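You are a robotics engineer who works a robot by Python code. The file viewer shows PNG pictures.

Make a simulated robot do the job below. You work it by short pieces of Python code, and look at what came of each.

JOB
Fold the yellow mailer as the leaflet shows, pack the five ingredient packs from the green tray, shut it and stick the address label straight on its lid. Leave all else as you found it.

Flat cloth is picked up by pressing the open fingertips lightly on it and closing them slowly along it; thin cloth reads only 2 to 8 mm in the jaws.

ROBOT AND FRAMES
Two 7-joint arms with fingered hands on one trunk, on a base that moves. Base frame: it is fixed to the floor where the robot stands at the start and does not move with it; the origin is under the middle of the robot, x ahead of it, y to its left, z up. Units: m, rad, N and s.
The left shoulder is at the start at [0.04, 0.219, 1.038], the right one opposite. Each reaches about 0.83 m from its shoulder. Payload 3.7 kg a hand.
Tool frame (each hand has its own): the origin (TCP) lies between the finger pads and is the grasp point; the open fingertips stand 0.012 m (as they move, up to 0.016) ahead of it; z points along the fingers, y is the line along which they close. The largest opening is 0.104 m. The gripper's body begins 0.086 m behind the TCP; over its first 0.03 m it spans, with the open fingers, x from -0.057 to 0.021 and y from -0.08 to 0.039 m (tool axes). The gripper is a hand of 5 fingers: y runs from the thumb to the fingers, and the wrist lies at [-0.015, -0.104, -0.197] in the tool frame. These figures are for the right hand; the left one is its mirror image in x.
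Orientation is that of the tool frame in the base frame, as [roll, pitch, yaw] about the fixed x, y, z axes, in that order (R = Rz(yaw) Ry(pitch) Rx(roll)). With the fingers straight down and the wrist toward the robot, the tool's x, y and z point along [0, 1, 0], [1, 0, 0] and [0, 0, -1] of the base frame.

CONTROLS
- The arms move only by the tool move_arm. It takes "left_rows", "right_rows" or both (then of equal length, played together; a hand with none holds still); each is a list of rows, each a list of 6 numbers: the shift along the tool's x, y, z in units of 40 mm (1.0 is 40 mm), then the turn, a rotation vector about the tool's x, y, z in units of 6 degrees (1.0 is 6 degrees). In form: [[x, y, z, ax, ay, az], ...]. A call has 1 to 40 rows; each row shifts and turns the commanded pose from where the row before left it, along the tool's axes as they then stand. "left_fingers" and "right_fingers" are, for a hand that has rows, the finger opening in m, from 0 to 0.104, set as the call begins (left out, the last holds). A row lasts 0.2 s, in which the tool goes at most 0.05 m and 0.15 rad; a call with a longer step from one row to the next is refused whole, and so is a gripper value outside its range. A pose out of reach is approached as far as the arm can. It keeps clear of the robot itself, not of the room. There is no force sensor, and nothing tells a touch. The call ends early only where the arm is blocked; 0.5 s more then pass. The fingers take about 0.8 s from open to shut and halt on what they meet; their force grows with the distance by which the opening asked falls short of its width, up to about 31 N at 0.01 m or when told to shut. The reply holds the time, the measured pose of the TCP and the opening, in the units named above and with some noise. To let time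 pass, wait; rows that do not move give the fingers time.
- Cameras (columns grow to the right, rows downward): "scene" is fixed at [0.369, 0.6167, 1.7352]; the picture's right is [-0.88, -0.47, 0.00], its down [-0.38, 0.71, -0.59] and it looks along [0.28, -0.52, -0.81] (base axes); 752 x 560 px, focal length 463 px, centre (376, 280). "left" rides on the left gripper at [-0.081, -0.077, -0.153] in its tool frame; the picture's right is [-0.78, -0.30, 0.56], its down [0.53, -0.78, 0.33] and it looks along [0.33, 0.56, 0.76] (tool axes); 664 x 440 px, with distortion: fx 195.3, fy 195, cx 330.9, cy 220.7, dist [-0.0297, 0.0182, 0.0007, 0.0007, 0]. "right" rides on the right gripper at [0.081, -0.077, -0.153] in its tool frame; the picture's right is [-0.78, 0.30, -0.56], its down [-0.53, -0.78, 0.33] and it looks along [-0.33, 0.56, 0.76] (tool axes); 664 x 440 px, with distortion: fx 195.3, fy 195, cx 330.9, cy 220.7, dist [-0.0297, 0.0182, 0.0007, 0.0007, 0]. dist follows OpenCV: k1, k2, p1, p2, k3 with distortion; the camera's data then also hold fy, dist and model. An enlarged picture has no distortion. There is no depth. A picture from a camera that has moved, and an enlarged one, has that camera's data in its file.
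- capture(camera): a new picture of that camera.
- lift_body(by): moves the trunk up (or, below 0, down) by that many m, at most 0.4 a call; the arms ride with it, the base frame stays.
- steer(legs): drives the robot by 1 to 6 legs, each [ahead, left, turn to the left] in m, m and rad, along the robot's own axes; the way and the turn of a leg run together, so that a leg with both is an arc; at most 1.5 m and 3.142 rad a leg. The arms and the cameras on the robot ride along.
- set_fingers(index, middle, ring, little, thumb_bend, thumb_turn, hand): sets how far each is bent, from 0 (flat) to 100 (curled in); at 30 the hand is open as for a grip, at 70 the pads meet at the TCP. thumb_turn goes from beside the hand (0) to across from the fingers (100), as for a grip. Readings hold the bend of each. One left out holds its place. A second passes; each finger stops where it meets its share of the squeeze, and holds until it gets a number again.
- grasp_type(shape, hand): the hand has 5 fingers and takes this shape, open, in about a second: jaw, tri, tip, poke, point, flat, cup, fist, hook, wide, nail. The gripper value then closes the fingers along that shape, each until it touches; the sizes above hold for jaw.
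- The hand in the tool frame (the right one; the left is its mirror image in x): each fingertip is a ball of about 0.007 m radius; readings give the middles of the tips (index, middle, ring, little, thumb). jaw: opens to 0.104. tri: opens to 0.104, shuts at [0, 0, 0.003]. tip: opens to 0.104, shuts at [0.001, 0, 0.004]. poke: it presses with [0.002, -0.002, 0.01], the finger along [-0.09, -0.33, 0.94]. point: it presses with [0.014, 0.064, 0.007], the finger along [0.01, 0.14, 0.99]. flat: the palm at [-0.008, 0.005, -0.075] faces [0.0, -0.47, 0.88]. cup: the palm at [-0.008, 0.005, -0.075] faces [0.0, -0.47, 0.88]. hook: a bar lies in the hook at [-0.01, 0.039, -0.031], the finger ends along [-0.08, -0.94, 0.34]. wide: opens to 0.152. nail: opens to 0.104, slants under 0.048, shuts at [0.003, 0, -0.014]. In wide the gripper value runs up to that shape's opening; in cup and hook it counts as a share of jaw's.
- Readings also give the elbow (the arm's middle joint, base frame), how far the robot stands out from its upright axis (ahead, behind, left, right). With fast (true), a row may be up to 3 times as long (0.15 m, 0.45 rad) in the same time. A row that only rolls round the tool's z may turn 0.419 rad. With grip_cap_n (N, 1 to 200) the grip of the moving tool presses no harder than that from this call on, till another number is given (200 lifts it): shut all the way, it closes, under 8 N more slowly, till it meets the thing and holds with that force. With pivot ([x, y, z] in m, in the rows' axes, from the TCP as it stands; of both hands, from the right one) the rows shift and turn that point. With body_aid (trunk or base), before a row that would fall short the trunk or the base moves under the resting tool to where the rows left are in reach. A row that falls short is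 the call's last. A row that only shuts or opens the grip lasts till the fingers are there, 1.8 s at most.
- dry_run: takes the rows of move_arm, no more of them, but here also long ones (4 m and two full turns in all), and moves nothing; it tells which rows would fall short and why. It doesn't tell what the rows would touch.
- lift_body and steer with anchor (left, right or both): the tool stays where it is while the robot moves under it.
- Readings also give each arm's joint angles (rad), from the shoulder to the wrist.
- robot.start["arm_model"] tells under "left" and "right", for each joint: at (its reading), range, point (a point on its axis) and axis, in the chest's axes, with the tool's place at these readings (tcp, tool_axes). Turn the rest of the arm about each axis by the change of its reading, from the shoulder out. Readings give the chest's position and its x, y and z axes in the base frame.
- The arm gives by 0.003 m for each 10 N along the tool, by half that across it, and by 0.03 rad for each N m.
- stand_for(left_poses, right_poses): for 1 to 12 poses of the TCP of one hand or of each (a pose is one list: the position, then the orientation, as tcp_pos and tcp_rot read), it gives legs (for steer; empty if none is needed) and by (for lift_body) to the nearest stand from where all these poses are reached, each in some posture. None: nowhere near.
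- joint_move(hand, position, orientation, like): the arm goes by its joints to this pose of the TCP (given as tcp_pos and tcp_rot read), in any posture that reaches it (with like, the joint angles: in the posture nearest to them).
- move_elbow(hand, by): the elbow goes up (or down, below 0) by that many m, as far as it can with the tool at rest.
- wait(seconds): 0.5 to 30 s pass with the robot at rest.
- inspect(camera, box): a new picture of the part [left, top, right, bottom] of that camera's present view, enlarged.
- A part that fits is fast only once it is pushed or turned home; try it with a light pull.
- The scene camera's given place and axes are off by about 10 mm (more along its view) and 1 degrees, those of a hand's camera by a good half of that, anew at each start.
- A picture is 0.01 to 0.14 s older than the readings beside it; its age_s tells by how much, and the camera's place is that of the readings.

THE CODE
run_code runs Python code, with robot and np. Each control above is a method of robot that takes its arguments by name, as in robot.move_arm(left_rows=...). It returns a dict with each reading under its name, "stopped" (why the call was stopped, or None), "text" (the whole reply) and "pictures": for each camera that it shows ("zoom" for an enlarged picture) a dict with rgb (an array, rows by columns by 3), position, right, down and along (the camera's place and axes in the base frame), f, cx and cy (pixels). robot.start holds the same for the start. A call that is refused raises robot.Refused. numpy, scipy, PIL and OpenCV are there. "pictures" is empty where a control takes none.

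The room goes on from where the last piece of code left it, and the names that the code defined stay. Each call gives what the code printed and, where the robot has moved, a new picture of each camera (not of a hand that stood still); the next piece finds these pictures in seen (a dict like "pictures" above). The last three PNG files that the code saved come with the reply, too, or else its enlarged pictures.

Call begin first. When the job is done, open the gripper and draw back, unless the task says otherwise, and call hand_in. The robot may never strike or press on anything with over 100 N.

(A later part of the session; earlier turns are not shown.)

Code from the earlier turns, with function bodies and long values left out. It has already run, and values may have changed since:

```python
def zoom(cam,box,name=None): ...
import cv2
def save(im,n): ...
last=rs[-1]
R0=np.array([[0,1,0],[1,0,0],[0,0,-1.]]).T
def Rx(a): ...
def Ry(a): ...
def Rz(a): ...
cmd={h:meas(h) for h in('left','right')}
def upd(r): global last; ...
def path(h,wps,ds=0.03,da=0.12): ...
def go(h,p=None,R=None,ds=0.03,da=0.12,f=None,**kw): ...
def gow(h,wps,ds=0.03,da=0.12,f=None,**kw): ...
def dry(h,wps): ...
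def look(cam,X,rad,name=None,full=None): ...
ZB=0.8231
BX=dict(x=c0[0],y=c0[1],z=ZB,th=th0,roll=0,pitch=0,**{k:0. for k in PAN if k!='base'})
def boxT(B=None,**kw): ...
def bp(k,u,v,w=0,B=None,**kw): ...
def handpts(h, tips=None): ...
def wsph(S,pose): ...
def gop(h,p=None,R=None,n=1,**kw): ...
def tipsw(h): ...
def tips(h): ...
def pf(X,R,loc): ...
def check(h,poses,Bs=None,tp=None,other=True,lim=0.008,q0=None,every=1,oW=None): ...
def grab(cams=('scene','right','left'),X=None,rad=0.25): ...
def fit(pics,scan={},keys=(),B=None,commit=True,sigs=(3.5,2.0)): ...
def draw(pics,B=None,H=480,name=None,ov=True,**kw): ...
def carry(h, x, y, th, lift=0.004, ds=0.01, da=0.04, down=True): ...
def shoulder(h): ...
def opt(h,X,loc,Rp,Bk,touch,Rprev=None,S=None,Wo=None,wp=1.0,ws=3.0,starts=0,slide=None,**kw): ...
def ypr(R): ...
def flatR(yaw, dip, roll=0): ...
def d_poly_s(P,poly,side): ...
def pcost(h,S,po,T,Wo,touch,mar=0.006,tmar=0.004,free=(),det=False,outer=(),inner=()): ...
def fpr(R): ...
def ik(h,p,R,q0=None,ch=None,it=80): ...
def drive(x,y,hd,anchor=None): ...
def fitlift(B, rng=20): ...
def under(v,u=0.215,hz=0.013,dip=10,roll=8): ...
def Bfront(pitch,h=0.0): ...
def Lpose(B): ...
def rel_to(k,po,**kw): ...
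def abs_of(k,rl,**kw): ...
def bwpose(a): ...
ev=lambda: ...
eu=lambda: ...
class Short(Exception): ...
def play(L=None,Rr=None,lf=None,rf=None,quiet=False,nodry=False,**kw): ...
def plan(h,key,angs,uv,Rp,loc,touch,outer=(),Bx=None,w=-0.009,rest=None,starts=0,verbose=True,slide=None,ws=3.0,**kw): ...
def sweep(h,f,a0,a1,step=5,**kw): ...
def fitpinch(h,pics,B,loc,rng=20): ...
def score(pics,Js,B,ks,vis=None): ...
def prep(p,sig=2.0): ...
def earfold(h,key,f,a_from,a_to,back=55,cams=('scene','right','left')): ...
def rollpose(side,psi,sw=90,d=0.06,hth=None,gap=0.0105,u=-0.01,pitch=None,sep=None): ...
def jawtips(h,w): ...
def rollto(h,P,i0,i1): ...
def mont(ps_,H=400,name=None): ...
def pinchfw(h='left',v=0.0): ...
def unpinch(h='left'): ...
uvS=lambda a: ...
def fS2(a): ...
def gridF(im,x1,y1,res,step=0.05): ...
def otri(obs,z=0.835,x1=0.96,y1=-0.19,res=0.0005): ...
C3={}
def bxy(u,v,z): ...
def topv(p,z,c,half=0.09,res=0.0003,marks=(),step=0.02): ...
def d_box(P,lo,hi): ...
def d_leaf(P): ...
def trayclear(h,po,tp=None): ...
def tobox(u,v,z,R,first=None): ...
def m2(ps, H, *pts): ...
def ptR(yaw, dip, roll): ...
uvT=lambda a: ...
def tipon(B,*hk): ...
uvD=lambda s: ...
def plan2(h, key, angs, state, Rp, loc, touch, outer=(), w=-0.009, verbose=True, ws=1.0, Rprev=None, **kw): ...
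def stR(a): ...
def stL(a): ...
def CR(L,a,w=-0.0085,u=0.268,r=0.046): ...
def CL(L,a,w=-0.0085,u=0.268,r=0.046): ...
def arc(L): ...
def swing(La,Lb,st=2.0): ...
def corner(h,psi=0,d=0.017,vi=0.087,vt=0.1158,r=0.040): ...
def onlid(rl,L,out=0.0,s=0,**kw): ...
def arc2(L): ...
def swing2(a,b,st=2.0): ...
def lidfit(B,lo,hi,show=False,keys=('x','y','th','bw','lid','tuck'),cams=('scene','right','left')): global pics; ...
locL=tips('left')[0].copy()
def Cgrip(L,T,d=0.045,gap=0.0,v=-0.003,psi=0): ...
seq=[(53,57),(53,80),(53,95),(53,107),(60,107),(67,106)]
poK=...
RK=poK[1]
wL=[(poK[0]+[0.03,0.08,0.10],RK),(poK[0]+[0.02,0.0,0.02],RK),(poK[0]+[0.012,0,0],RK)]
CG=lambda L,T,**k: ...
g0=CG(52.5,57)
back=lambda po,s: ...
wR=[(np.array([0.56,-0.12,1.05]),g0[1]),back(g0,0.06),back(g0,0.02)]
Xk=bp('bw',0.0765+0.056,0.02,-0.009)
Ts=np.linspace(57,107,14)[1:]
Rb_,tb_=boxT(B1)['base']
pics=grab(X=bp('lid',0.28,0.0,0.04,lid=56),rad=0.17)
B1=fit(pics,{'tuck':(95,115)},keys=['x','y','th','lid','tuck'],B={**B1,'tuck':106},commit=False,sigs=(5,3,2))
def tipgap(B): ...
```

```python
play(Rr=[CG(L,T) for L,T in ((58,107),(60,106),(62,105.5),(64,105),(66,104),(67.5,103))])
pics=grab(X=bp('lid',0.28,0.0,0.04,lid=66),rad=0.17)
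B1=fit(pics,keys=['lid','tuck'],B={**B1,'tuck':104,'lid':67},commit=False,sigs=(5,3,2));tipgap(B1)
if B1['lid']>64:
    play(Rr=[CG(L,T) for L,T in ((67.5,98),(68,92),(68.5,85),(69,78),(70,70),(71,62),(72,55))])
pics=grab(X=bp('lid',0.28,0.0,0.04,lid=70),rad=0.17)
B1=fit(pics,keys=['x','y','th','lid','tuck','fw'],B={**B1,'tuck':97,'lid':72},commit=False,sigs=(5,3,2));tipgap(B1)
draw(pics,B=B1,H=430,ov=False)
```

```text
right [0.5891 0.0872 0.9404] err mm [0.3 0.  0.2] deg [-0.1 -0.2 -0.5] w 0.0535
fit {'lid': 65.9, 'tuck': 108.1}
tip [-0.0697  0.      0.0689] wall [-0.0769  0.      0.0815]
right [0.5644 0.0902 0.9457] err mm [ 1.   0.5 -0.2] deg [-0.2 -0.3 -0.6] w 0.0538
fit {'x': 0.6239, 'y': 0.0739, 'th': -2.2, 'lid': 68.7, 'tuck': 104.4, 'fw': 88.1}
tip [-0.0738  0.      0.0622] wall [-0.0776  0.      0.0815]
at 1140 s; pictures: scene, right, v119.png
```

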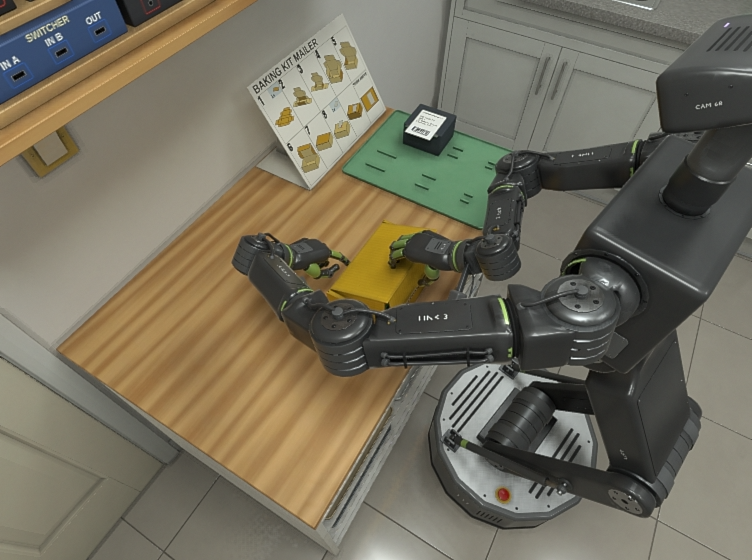

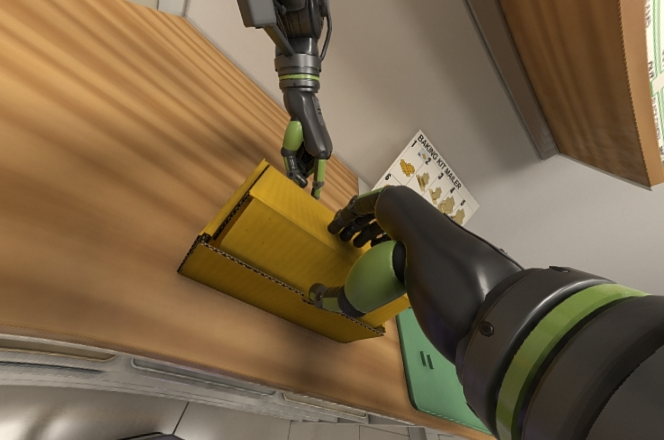

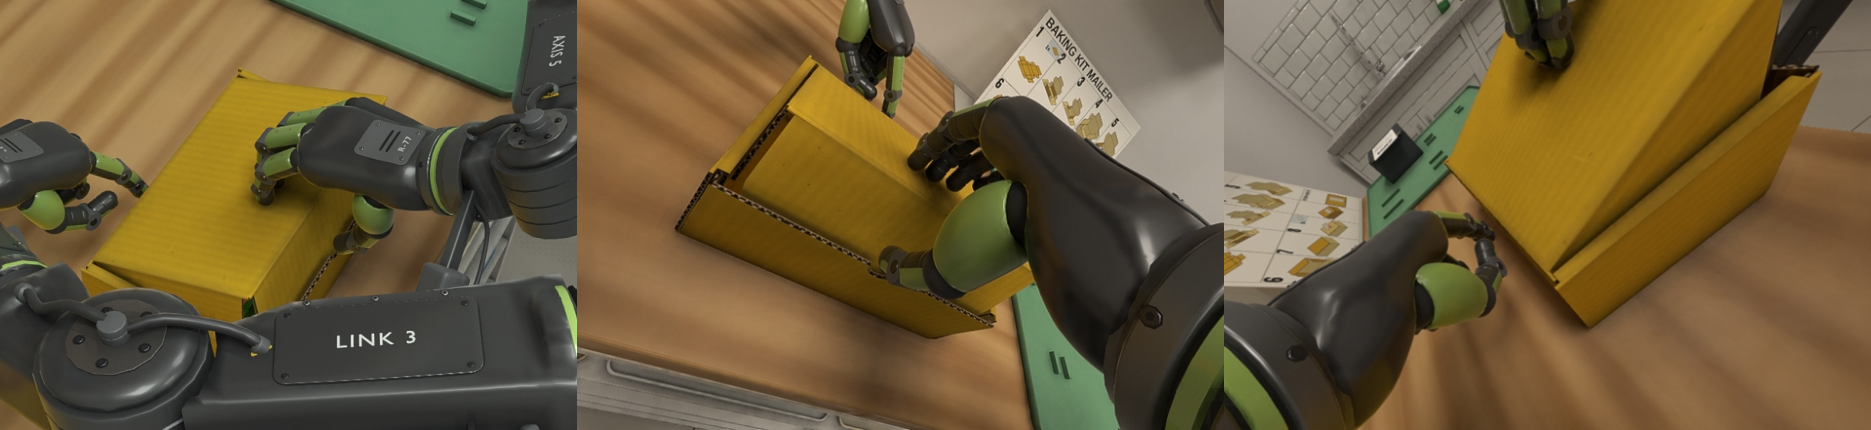

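```python
BX.update({k:B1[k] for k in('x','y','th','lid')});BX.update(tuck=98,fw=88)
Rl_,tl_=boxT()['lid'];pr,Rp_=cmd['right'];tI=tips('right')[[0,1]].mean(0)
qI=(pr+Rp_@tI-tl_)@Rl_;print(qI,(tipsw('right')[:2]-tl_)@Rl_)
qI[2]=-0.0085
press=lambda L:pf(bp('lid',*qI,lid=L),Rp_,tI)
check('right',[press(L) for L in (70,80,91)],Bs=[{'lid':L,'tuck':90+(90-L)*0.6} for L in (70,80,91)],lim=0.02)
for La_,Lb_ in ((69,78),(78,84),(84,88)):
    play(Rr=[press(L) for L in np.linspace(La_,Lb_,5)[1:]]);print(tipsw('right')[:2,2])
pics=grab(X=bp('lid',0.26,0.0,0.02,lid=88),rad=0.17)
B1=fit(pics,keys=['x','y','th','lid','fw','bw'],B={**BX,'tuck':90,'lid':87},commit=False,sigs=(5,3,2))
draw(pics,B=B1,H=430,ov=False)
```

```text
[ 0.2729  0.0107 -0.0069] [[ 0.2718  0.0195 -0.0066]
 [ 0.2723  0.0023 -0.0078]]
0 {'lid': 70.0, 'tuck': 102.0} [0.563 0.09  0.945] ik 0.0 m 0.08 lid:-1.1(0) tuck:16.1(4) 
1 {'lid': 80.0, 'tuck': 96.0} [0.556 0.09  0.926] ik 0.0 m 0.10 fw:12.8(4) lid:-1.1(0) tuck:18.3(4) 
2 {'lid': 91.0, 'tuck': 89.4} [0.553 0.09  0.904] ik 0.0 m 0.12 fw:15.4(4) lid:-1.1(0) 
right [0.5579 0.0895 0.9296] err mm [ 0.7 -0.4 -0.3] deg [-0.1 -0.4 -0.6] w 0.0537
[0.9365 0.9376]
right [0.5548 0.0894 0.9162] err mm [ 0.5 -0.6 -2. ] deg [-0.1 -0.4 -0.6] w 0.0539
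[0.9227 0.9242]
right [0.5536 0.0895 0.909 ] err mm [ 0.5 -0.6 -1.2] deg [-0.1 -0.3 -0.6] w 0.0532
[0.9154 0.9166]
fit {'x': 0.6249, 'y': 0.0735, 'th': -2.0, 'lid': 87.9, 'fw': 92.9, 'bw': 91.3}
at 1144 s; pictures: scene, right, v120.png
```

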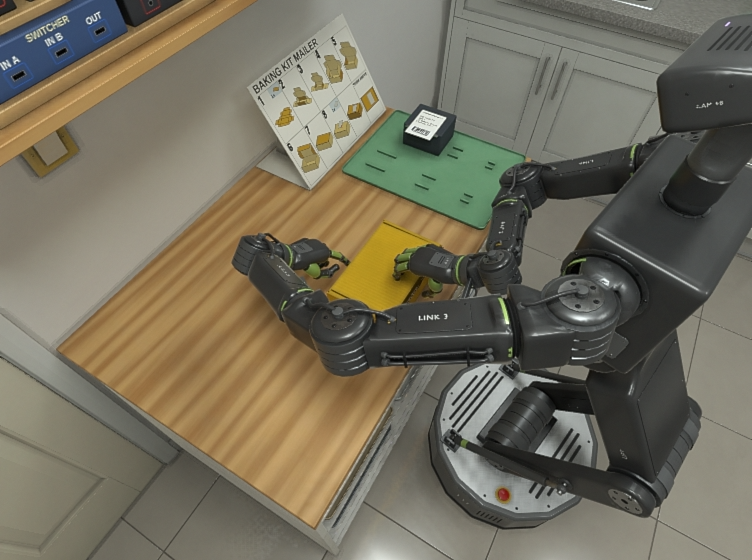

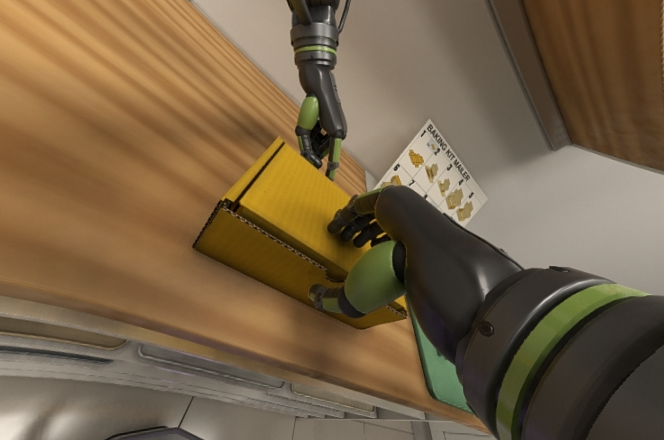

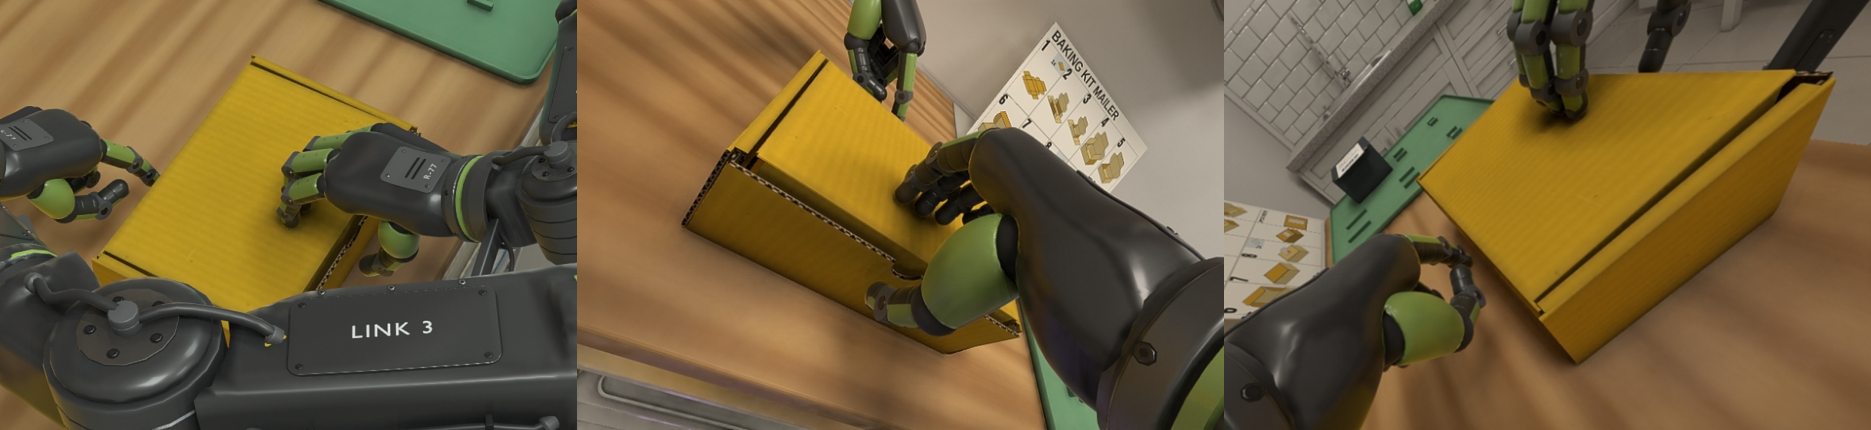

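```python
pl=cmd['left'][0]
gow('left',[(pl+[0.015,0.0,0.01],RK),(pl+[0.02,0.08,0.08],RK),(np.array([0.66,0.36,1.03]),ptR(-80,50,0))])
for L in (90,91.5,93):
    go('right',*press(L));print(L,tipsw('right')[:2,2])
ps=[look('scene',bp('base',-0.03,0,0.08),0.13),look('right',bp('base',-0.076,0.06,0.08),0.06)]
mont(ps,560)
```

```text
left [0.6596 0.3585 1.0262] err mm [-0.4 -1.5 -3.8] deg [-0.4 -0.   0.1] w 0.0
right [0.5532 0.0902 0.9058] err mm [ 0.5  0.1 -0.4] deg [-0.1 -0.2 -0.5] w 0.0543
90 [0.9121 0.9133]
right [0.5537 0.0913 0.9011] err mm [ 1.2  1.2 -2.1] deg [-0.1 -0.3 -0.5] w 0.0541
91.5 [0.9076 0.9087]
right [0.5543 0.0892 0.902 ] err mm [ 1.9 -0.9  1.9] deg [ 0.  -0.4 -0.6] w 0.0541
93 [0.9087 0.9098]
at 1149 s; pictures: scene, right, left, v121.png
```

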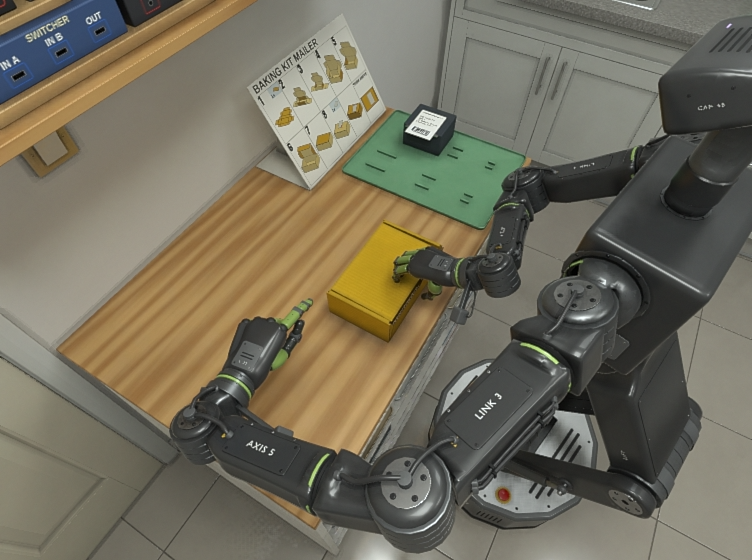

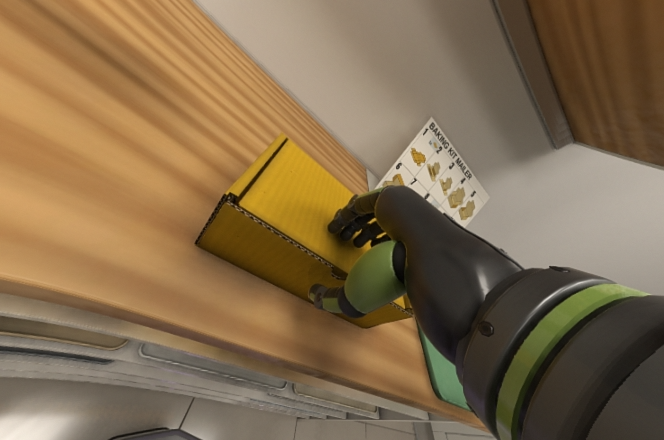

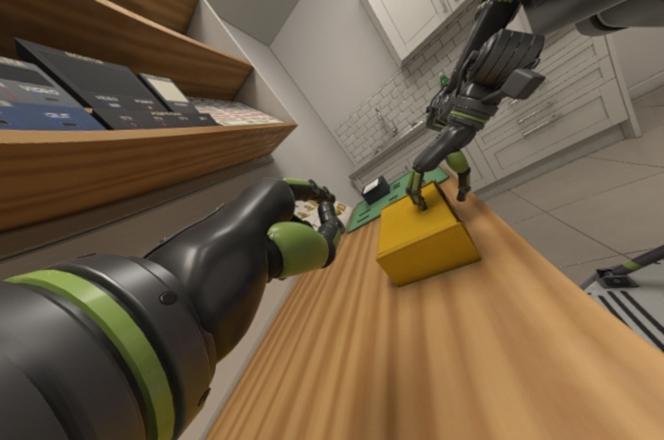

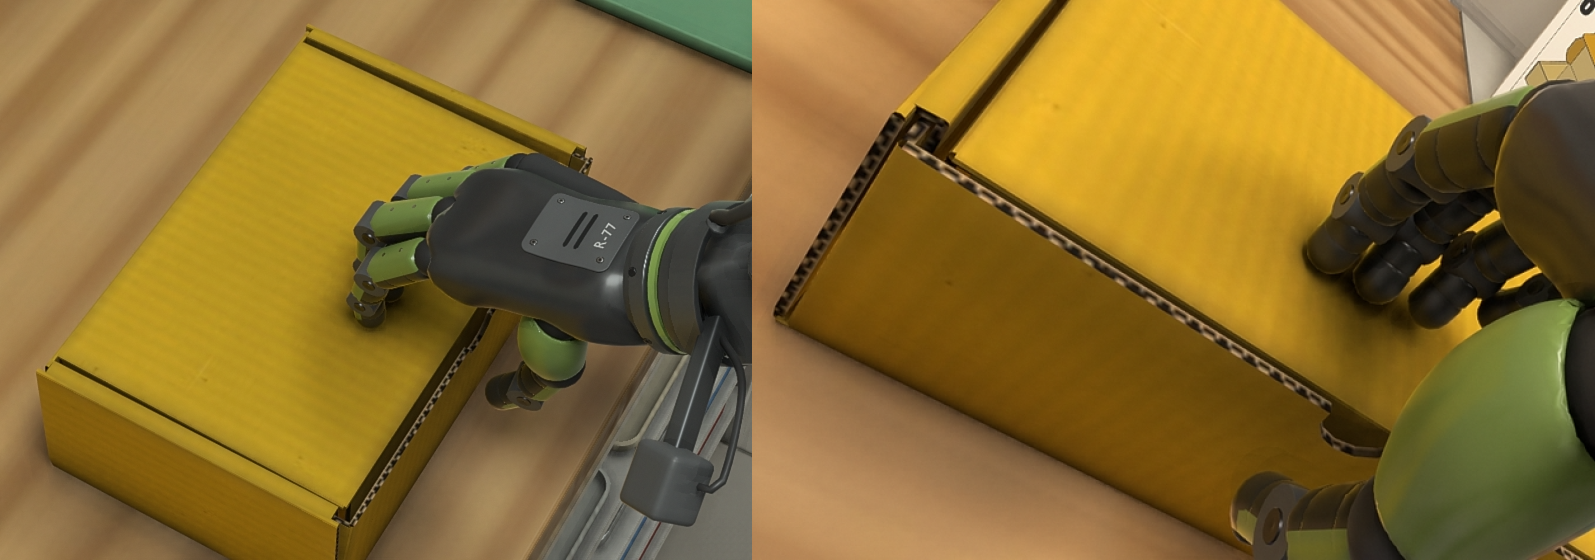

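```python
go('right',*press(92.5))
for i in range(2): upd(robot.wait(seconds=30))
p0=cmd['right'][0].copy()
go('right',p0+[0,0,0.02],Rp_,ds=0.004)
go('right',p0+[-0.01,-0.02,0.10],Rp_)
upd(robot.wait(seconds=5))
pics=grab(X=bp('base',0,0.0,0.06),rad=0.16)
B1=fit(pics,keys=['x','y','th','lid','fw','bw'],B={**BX,'x':0.6249,'tuck':88,'lid':90,'fw':87,'bw':90},commit=False,sigs=(5,3,2))
draw(pics,B=B1,H=430,ov=False);draw(pics,B=B1,H=430)
```

```text
right [0.5546 0.0917 0.8999] err mm [ 2.2  1.6 -1.2] deg [ 0.  -0.5 -0.5] w 0.0535
right [0.5539 0.0894 0.9195] err mm [ 1.5 -0.7 -1.6] deg [-0.1 -0.2 -0.6] w 0.054
right [0.5414 0.0696 1.0019] err mm [-1.  -0.5  0.8] deg [-0.1  0.  -0.4] w 0.054
fit {'x': 0.6246, 'y': 0.0733, 'th': -1.7, 'lid': 90.8, 'fw': 90.2, 'bw': 91.3}
at 1217 s; pictures: scene, right, v122.png, v123.png
```

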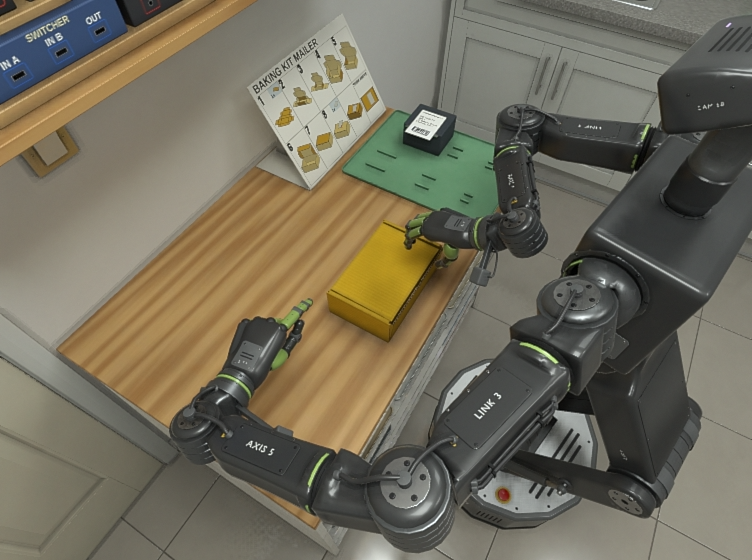

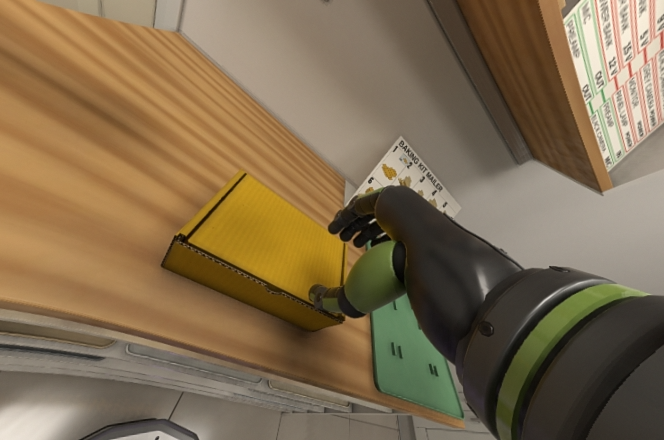

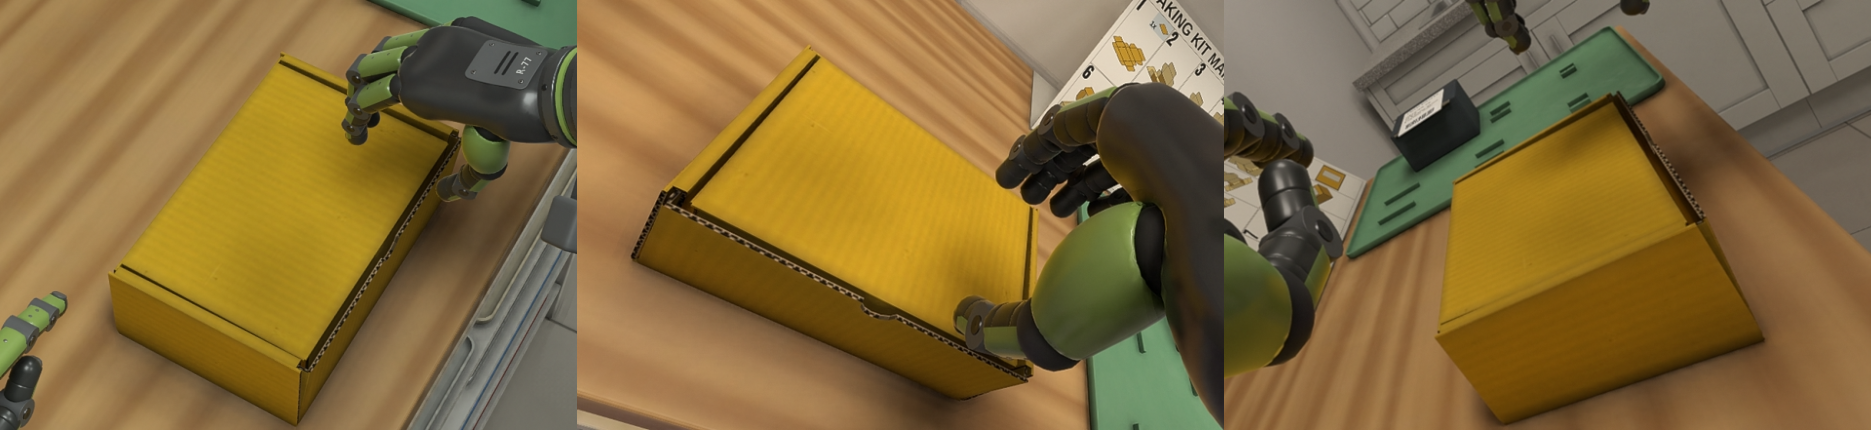

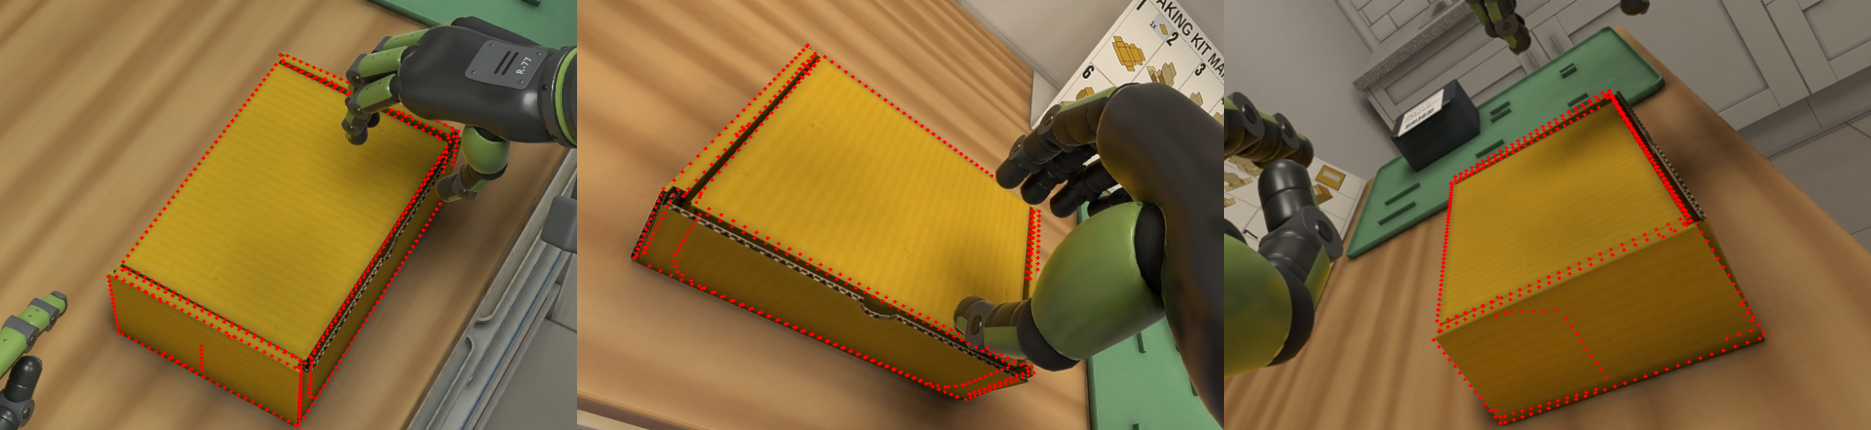

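```python
BX.update(B1);BX.update(fw=85.5,bw=90.5,lid=90.5,tuck=86)
Xk=bp('bw',0.0765+0.060,0.025,-0.009)
poK=pf(Xk,RK,locL)
wL=[(poK[0]+[0.03,0.08,0.10],RK),(poK[0]+[0.02,0.0,0.02],RK),(poK[0]+[0.010,0,0],RK)]
tT=tips('right')[4].copy()
pth=lambda u:pf(bxy(u,0.025,ZB+0.066),Rp_,tT)
wR=[(pth(-0.11)[0]+[0,0,0.03],Rp_),pth(-0.103)]
check('left',path('left',wL),every=3,lim=0.012);check('right',path('right',wR)+[pth(-0.084)],every=1,lim=0.012,oW=wsph(handpts('left'),poK))
gow('left',wL);gow('right',wR)
gop('left',poK[0]+0.003*eu(),RK);go('left',cmd['left'][0]-0.0035*eu())
gop('right',*pth(-0.100))
for i in range(3):
    go('right',cmd['right'][0]+0.006*eu(),ds=0.003);Rb_,tb_=boxT()['base'];print(((tipsw('right')[4]-tb_)@Rb_).round(4),((tipsw('left')[0]-tb_)@Rb_).round(4))
ps=[look('scene',bp('base',-0.03,0,0.08),0.13),look('right',bp('base',-0.076,0.08,0.08),0.06)]
mont(ps,560)
```

```text
0 {} [0.678 0.339 1.021] ik 0.0 m 0.53  
3 {} [0.733 0.275 0.993] ik 0.0 m 0.45  
6 {} [0.767 0.213 0.954] ik 0.0 m 0.44  
9 {} [0.759 0.153 0.894] ik 0.0 m 0.61  
10 {} [0.749 0.153 0.874] ik 0.0 m 0.66 bw:9.2(0) 
0 {} [0.544 0.08  0.978] ik 0.1 m 0.14  
1 {} [0.546 0.091 0.956] ik 0.0 m 0.13  
2 {} [0.548 0.101 0.933] ik 0.0 m 0.10  
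3 {} [0.551 0.101 0.918] ik 0.0 m 0.11  
4 {} [0.555 0.101 0.903] ik 0.0 m 0.12 fw:11.2(4) lid:-1.9(0) 
5 {} [0.574 0.1   0.903] ik 0.0 m 0.15 fw:-7.7(4) lid:-2.2(0) tuck:-1.3(4) 
left [0.7495 0.1529 0.8708] err mm [ 0.2  0.2 -3.2] deg [-0.2  0.1 -0. ] w 0.0
right [0.5556 0.101  0.9023] err mm [ 0.9  0.1 -0.5] deg [-0.1  0.1 -0.3] w 0.054
left [0.7423 0.1539 0.8743] err mm [-0.   1.2  0.3] deg [-0.2  0.1 -0. ] w 0.0
left [0.7395 0.1531 0.8755] err mm [0.7 0.3 1.5] deg [-0.2  0.1 -0. ] w 0.0
right [0.5574 0.0994 0.9011] err mm [-0.3 -1.4 -1.7] deg [-0.1  0.  -0.2] w 0.054
right [0.5633 0.1005 0.9029] err mm [-0.4 -0.1  0.1] deg [-0.1  0.  -0.3] w 0.054
[-0.0944  0.025   0.0661] [0.0846 0.0256 0.062 ]
right [0.5694 0.1009 0.9031] err mm [-0.3  0.5  0.3] deg [-0.1  0.  -0.3] w 0.0548
[-0.0891  0.0253  0.0663] [0.0846 0.0257 0.062 ]
right [0.5753 0.0991 0.9024] err mm [-0.4 -1.2 -0.4] deg [-0.1  0.1 -0.3] w 0.055
[-0.0841  0.0248  0.0653] [0.0863 0.0265 0.0617]
at 1227 s; pictures: scene, right, left, v124.png
```

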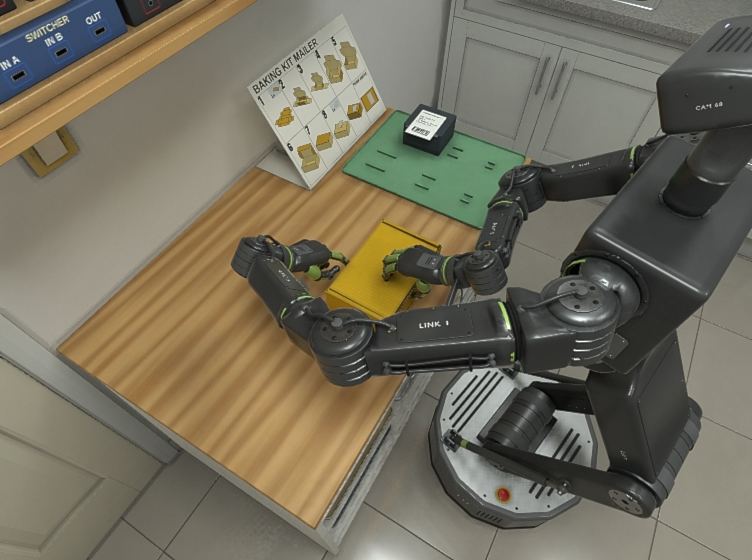

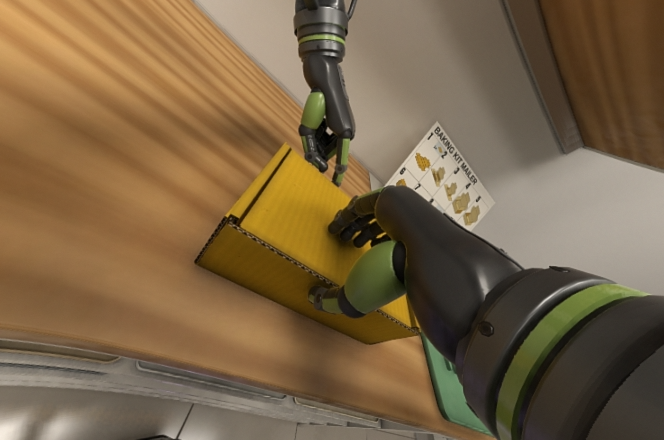

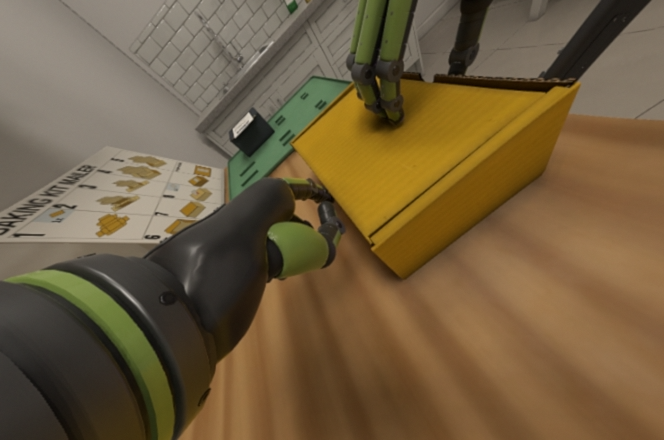

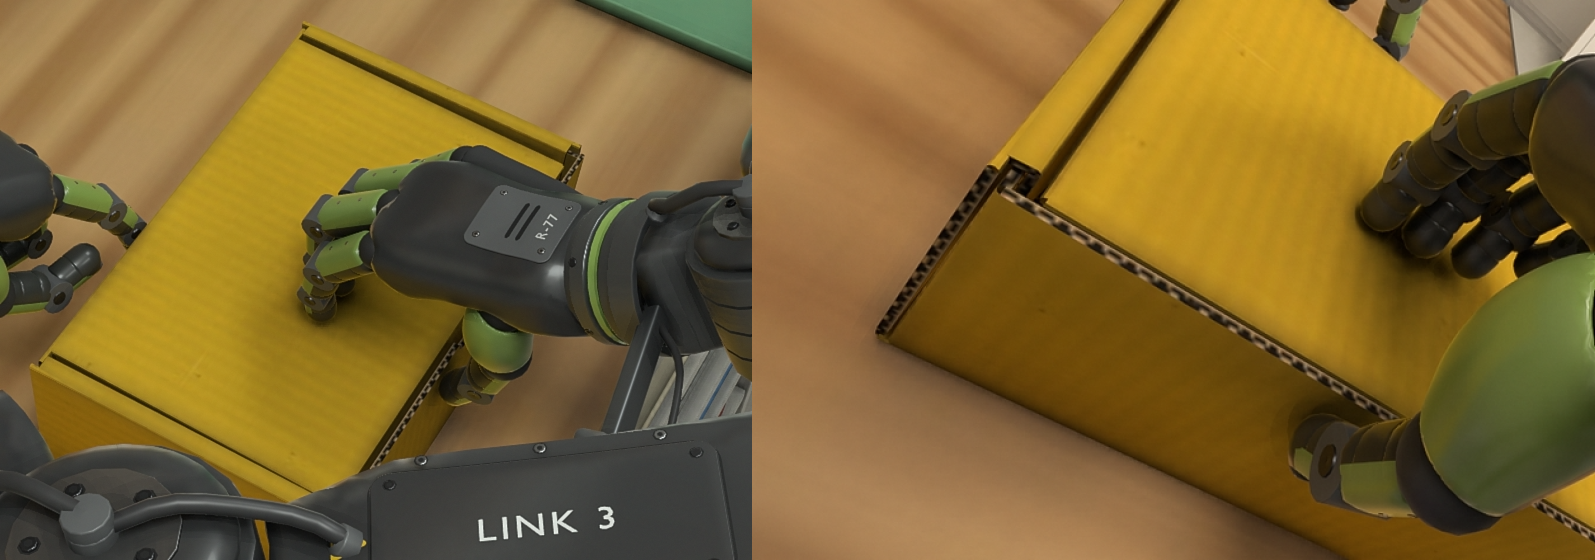

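```python
go('right',cmd['right'][0]+0.002*eu());print(((tipsw('right')[4]-tb_)@Rb_).round(4),((tipsw('left')[0]-tb_)@Rb_).round(4))
upd(robot.wait(seconds=30));upd(robot.wait(seconds=15))
p0=cmd['right'][0].copy()
gow('right',[(p0-0.004*eu()+[0,0,0.004],Rp_),(p0-0.012*eu()+[0,0,0.016],Rp_)],ds=0.004)
gow('right',[(p0+[-0.02,-0.02,0.09],Rp_),(np.array([0.56,-0.15,1.03]),Rz(20)@R0)])
pl=cmd['left'][0]
gow('left',[(pl+[0.015,0.0,0.01],RK),(pl+[0.02,0.08,0.08],RK),(np.array([0.66,0.36,1.03]),ptR(-80,50,0))])
pics=grab(X=bp('base',0,0.0,0.06),rad=0.16)
B1=fit(pics,keys=['x','y','th','lid','fw','bw'],B={**BX,'x':0.627,'tuck':88,'lid':90.5,'fw':88.5,'bw':90},commit=False,sigs=(4,2.5,1.5))
draw(pics,B=B1,H=430,ov=False);draw(pics,B=B1,H=430)
```

```text
right [0.5762 0.0999 0.9017] err mm [-1.5 -0.3 -1.1] deg [-0.1  0.1 -0.3] w 0.0544
[-0.0813  0.0255  0.064 ] [0.0865 0.0262 0.0619]
right [0.5637 0.0981 0.9173] err mm [-2.  -2.4 -1.5] deg [-0.2 -0.1 -0.5] w 0.0537
right [ 0.5567 -0.1517  1.0309] err mm [-3.3 -1.7  0.9] deg [ 0.3 -0.2  0.1] w 0.054
left [0.6583 0.3629 1.0339] err mm [-1.7  2.9  3.9] deg [ 0.1 -0.3 -0.1] w 0.0959
fit {'x': 0.6268, 'y': 0.0712, 'th': -2.1, 'lid': 91.9, 'fw': 90.3, 'bw': 91.0}
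at 1280 s; pictures: scene, right, left, v125.png, v126.png
```

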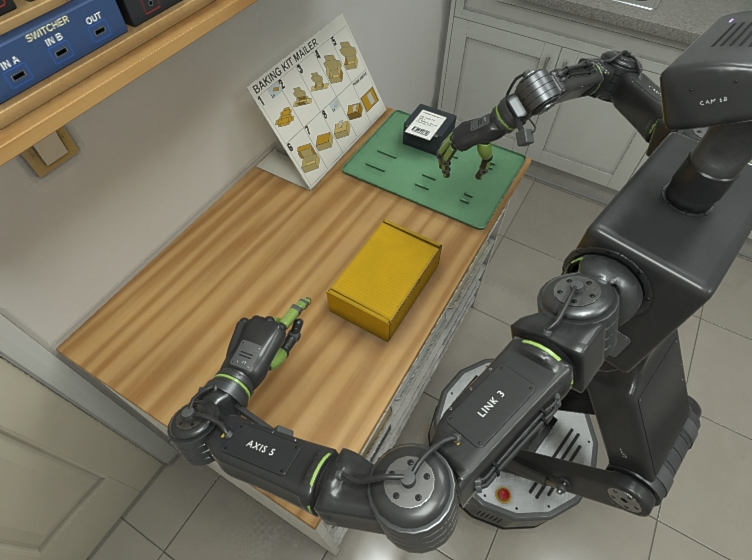

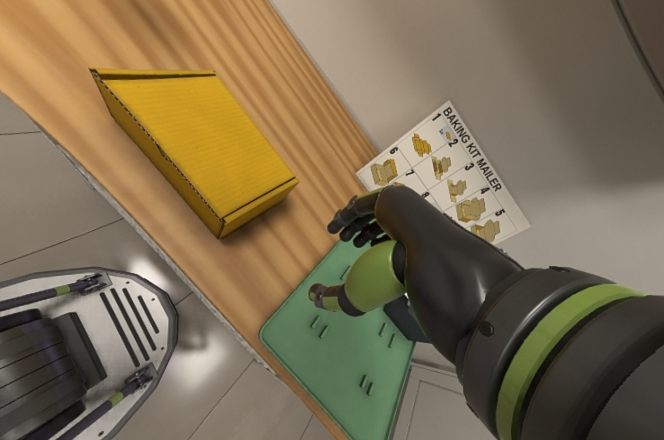

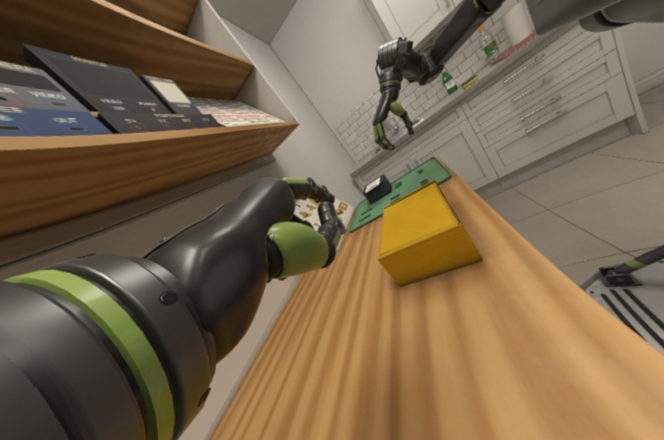

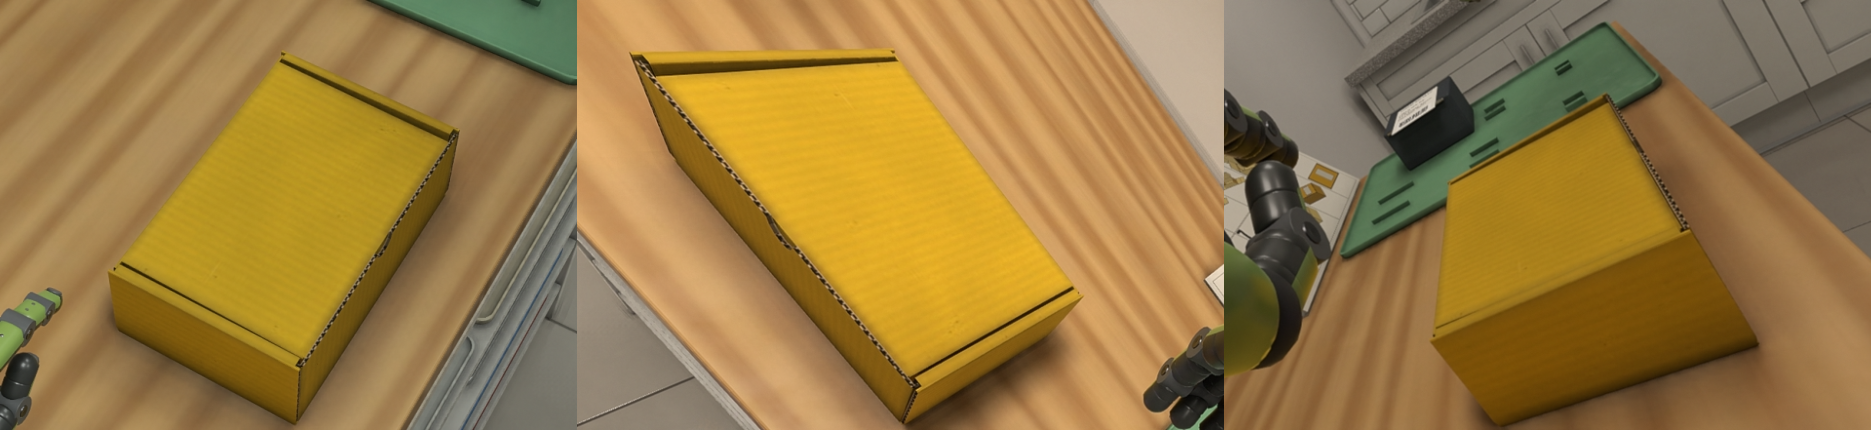

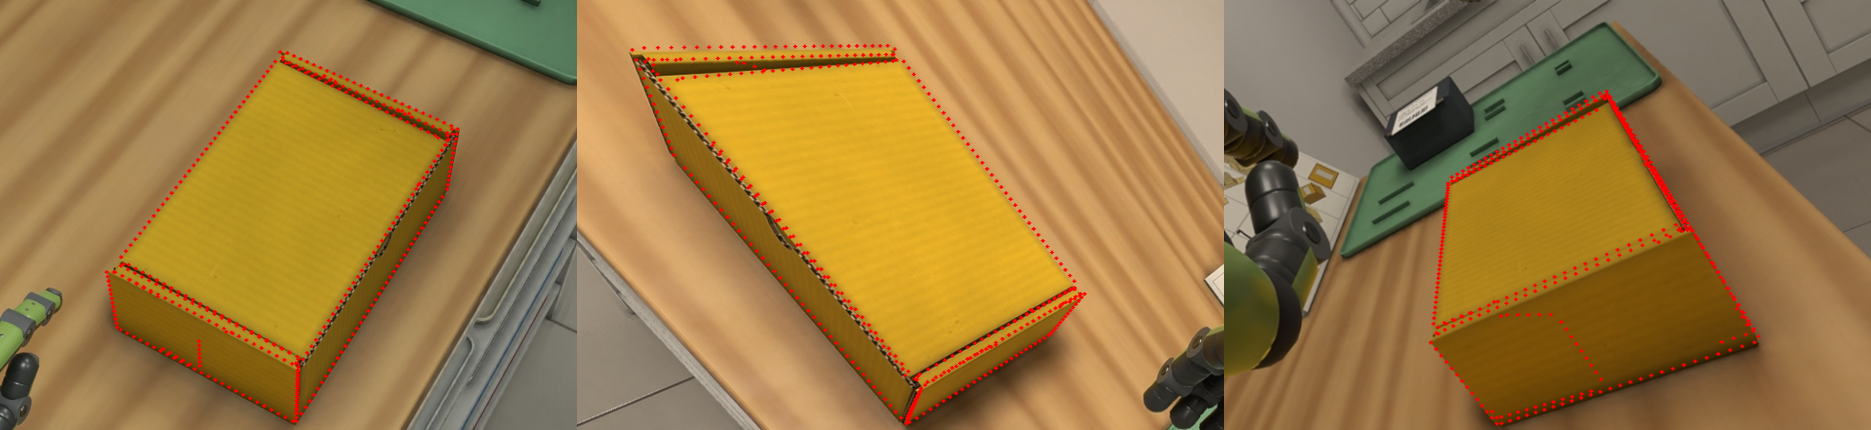

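```python
BX.update(B1)
z1=zoom('scene',[335,78,395,123])
save(cv2.resize(z1['rgb'],None,fx=1.8,fy=1.8,interpolation=cv2.INTER_CUBIC),'a.png')
```

```text
at 1280 s; pictures: a.png
```

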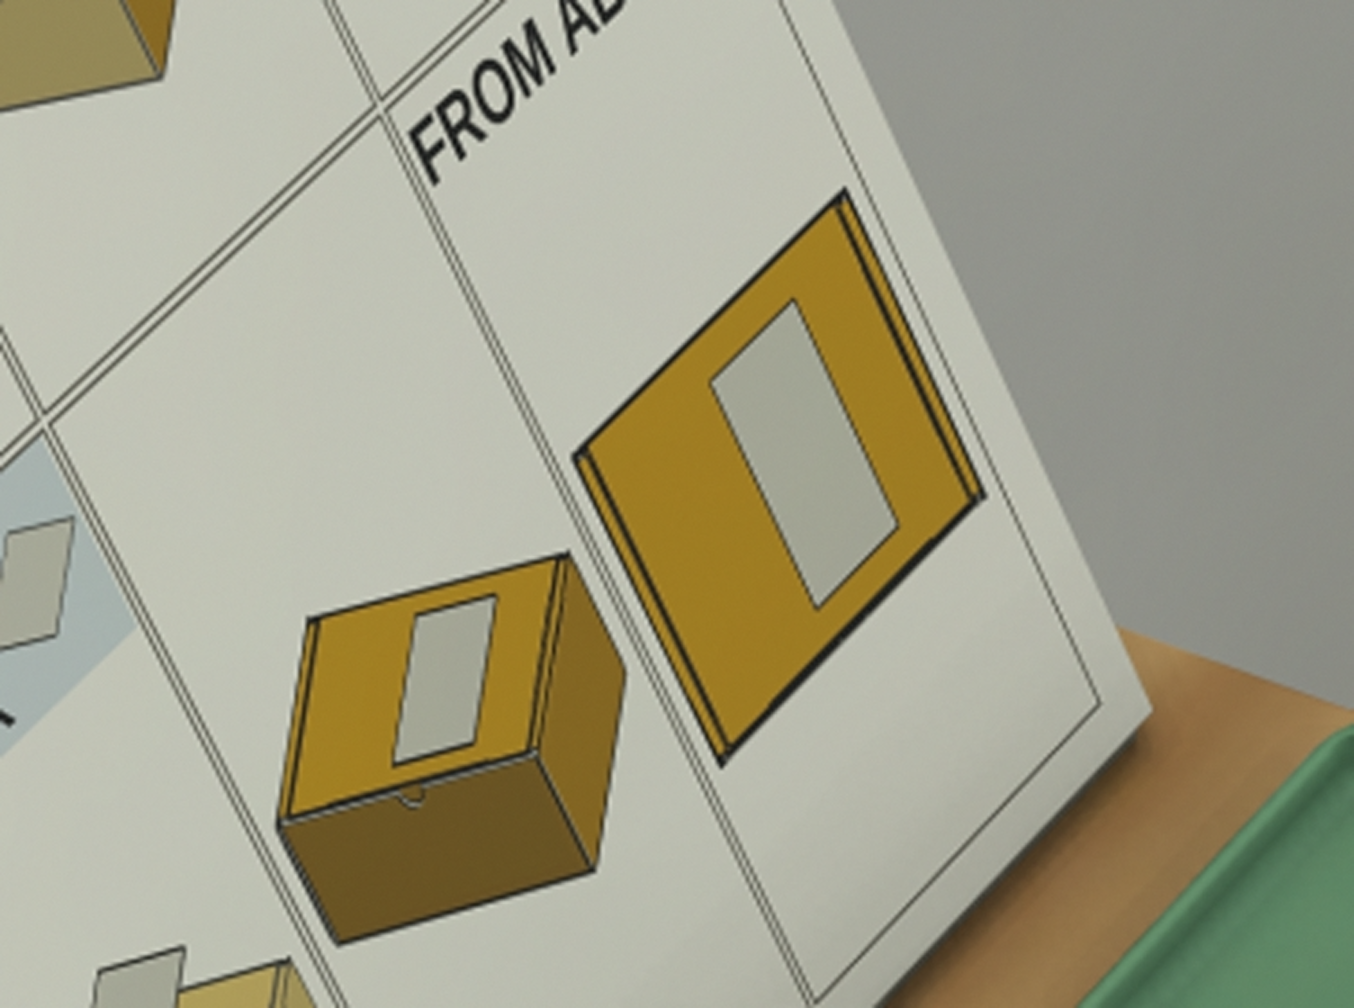

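```python
src=np.float32([[573,456],[845,188],[986,495],[721,767]]);dst=np.float32([[0.078,0.122],[0.078,-0.122],[-0.078,-0.122],[-0.078,0.122]])
Hh=cv2.getPerspectiveTransform(src,dst);lab=cv2.perspectiveTransform(np.float32([[[709,382],[794,298],[899,526],[818,609]]]),Hh)[0]
print(lab.round(4),lab.mean(0))
print(np.array(C3['label']),np.array(C3['printer']))
upd(robot.grasp_type(shape='tri',hand='left'))
for f in (0.03,0.015,0.0):
    go('left',f=f,quiet=True);upd(robot.wait(seconds=0.5));print(f,last['left_grip_width'],tips('left').round(4).tolist())
go('left',f=0.028,quiet=True)
def upR(yaw,dip): return Rz(yaw)@Ry(dip)@Rx(180)@Ry(-90)@R0
Rk=upR(-90,0);print(Rk.round(2))
Pk=np.array([0.765,-0.381,0.899])
def chest_at(x,y,hd,dz=0): return (np.array([x,y,1.1878+dz]),Rz(hd))
for st in [(0.18,-0.25,-25,0),(0.18,-0.3,-35,0),(0.18,-0.2,-35,0),(0.18,-0.25,-25,-0.1),(0.18,-0.35,-20,0)]:
    q,n,m,el=ik('left',Pk,Rk,ch=chest_at(*st));print(st,q.round(2),round(n*1000,1),round(m,2),el.round(2))
```

```text
[[ 0.0575  0.0187]
 [ 0.0575 -0.058 ]
 [-0.0578 -0.0576]
 [-0.0579  0.0171]] [-0.0002 -0.02  ]
[[ 0.803  -0.3747  0.8995]
 [ 0.7273 -0.3742  0.8991]
 [ 0.7263 -0.4884  0.8982]
 [ 0.802  -0.4887  0.8993]] [[ 0.7055 -0.5153  0.8963]
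 [ 0.8236 -0.4071  0.8963]
 [ 0.8149 -0.3991  0.8971]
 [ 0.716  -0.3987  0.8963]]
0.03 0.0297 [[-0.0073, 0.0219, 0.0038], [0.0088, 0.0221, 0.0042], [0.0255, -0.007, -0.0557], [0.0364, -0.0083, -0.0614], [-0.0009, -0.023, 0.0031]]
0.015 0.0136 [[-0.0093, 0.0142, 0.004], [0.0092, 0.0145, 0.0043], [0.0254, -0.0072, -0.056], [0.0362, -0.0078, -0.0619], [-0.0008, -0.0155, 0.0031]]
0.0 0.0 [[-0.0094, 0.0029, 0.004], [0.0092, 0.0025, 0.0024], [0.0246, -0.007, -0.0621], [0.0358, -0.0062, -0.067], [-0.0002, 0.0026, 0.0012]]
[[-1. -0.  0.]
 [-0. -0. -1.]
 [ 0. -1.  0.]]
(0.18, -0.25, -25, 0) [ 1.01  0.82 -1.3   1.4  -1.15  0.67 -1.01] 0.1 1.12 [0.58 0.05 1.07]
(0.18, -0.3, -35, 0) [ 0.9   1.22 -1.31  1.6  -0.89  0.56 -1.2 ] 0.0 0.91 [0.59 0.04 1.11]
(0.18, -0.2, -35, 0) [ 0.99  0.96 -1.33  1.5  -1.19  0.54 -0.88] 0.0 1.01 [0.62 0.07 1.08]
(0.18, -0.25, -25, -0.1) [ 1.19  0.89 -1.28  1.54 -1.22  0.79 -0.77] 0.1 0.97 [0.59 0.06 1.01]
(0.18, -0.35, -20, 0) [ 0.85  0.88 -1.06  1.38  1.99 -0.88  1.97] 0.0 0.87 [0.53 0.   1.05]
at 1289 s; pictures: scene, left
```

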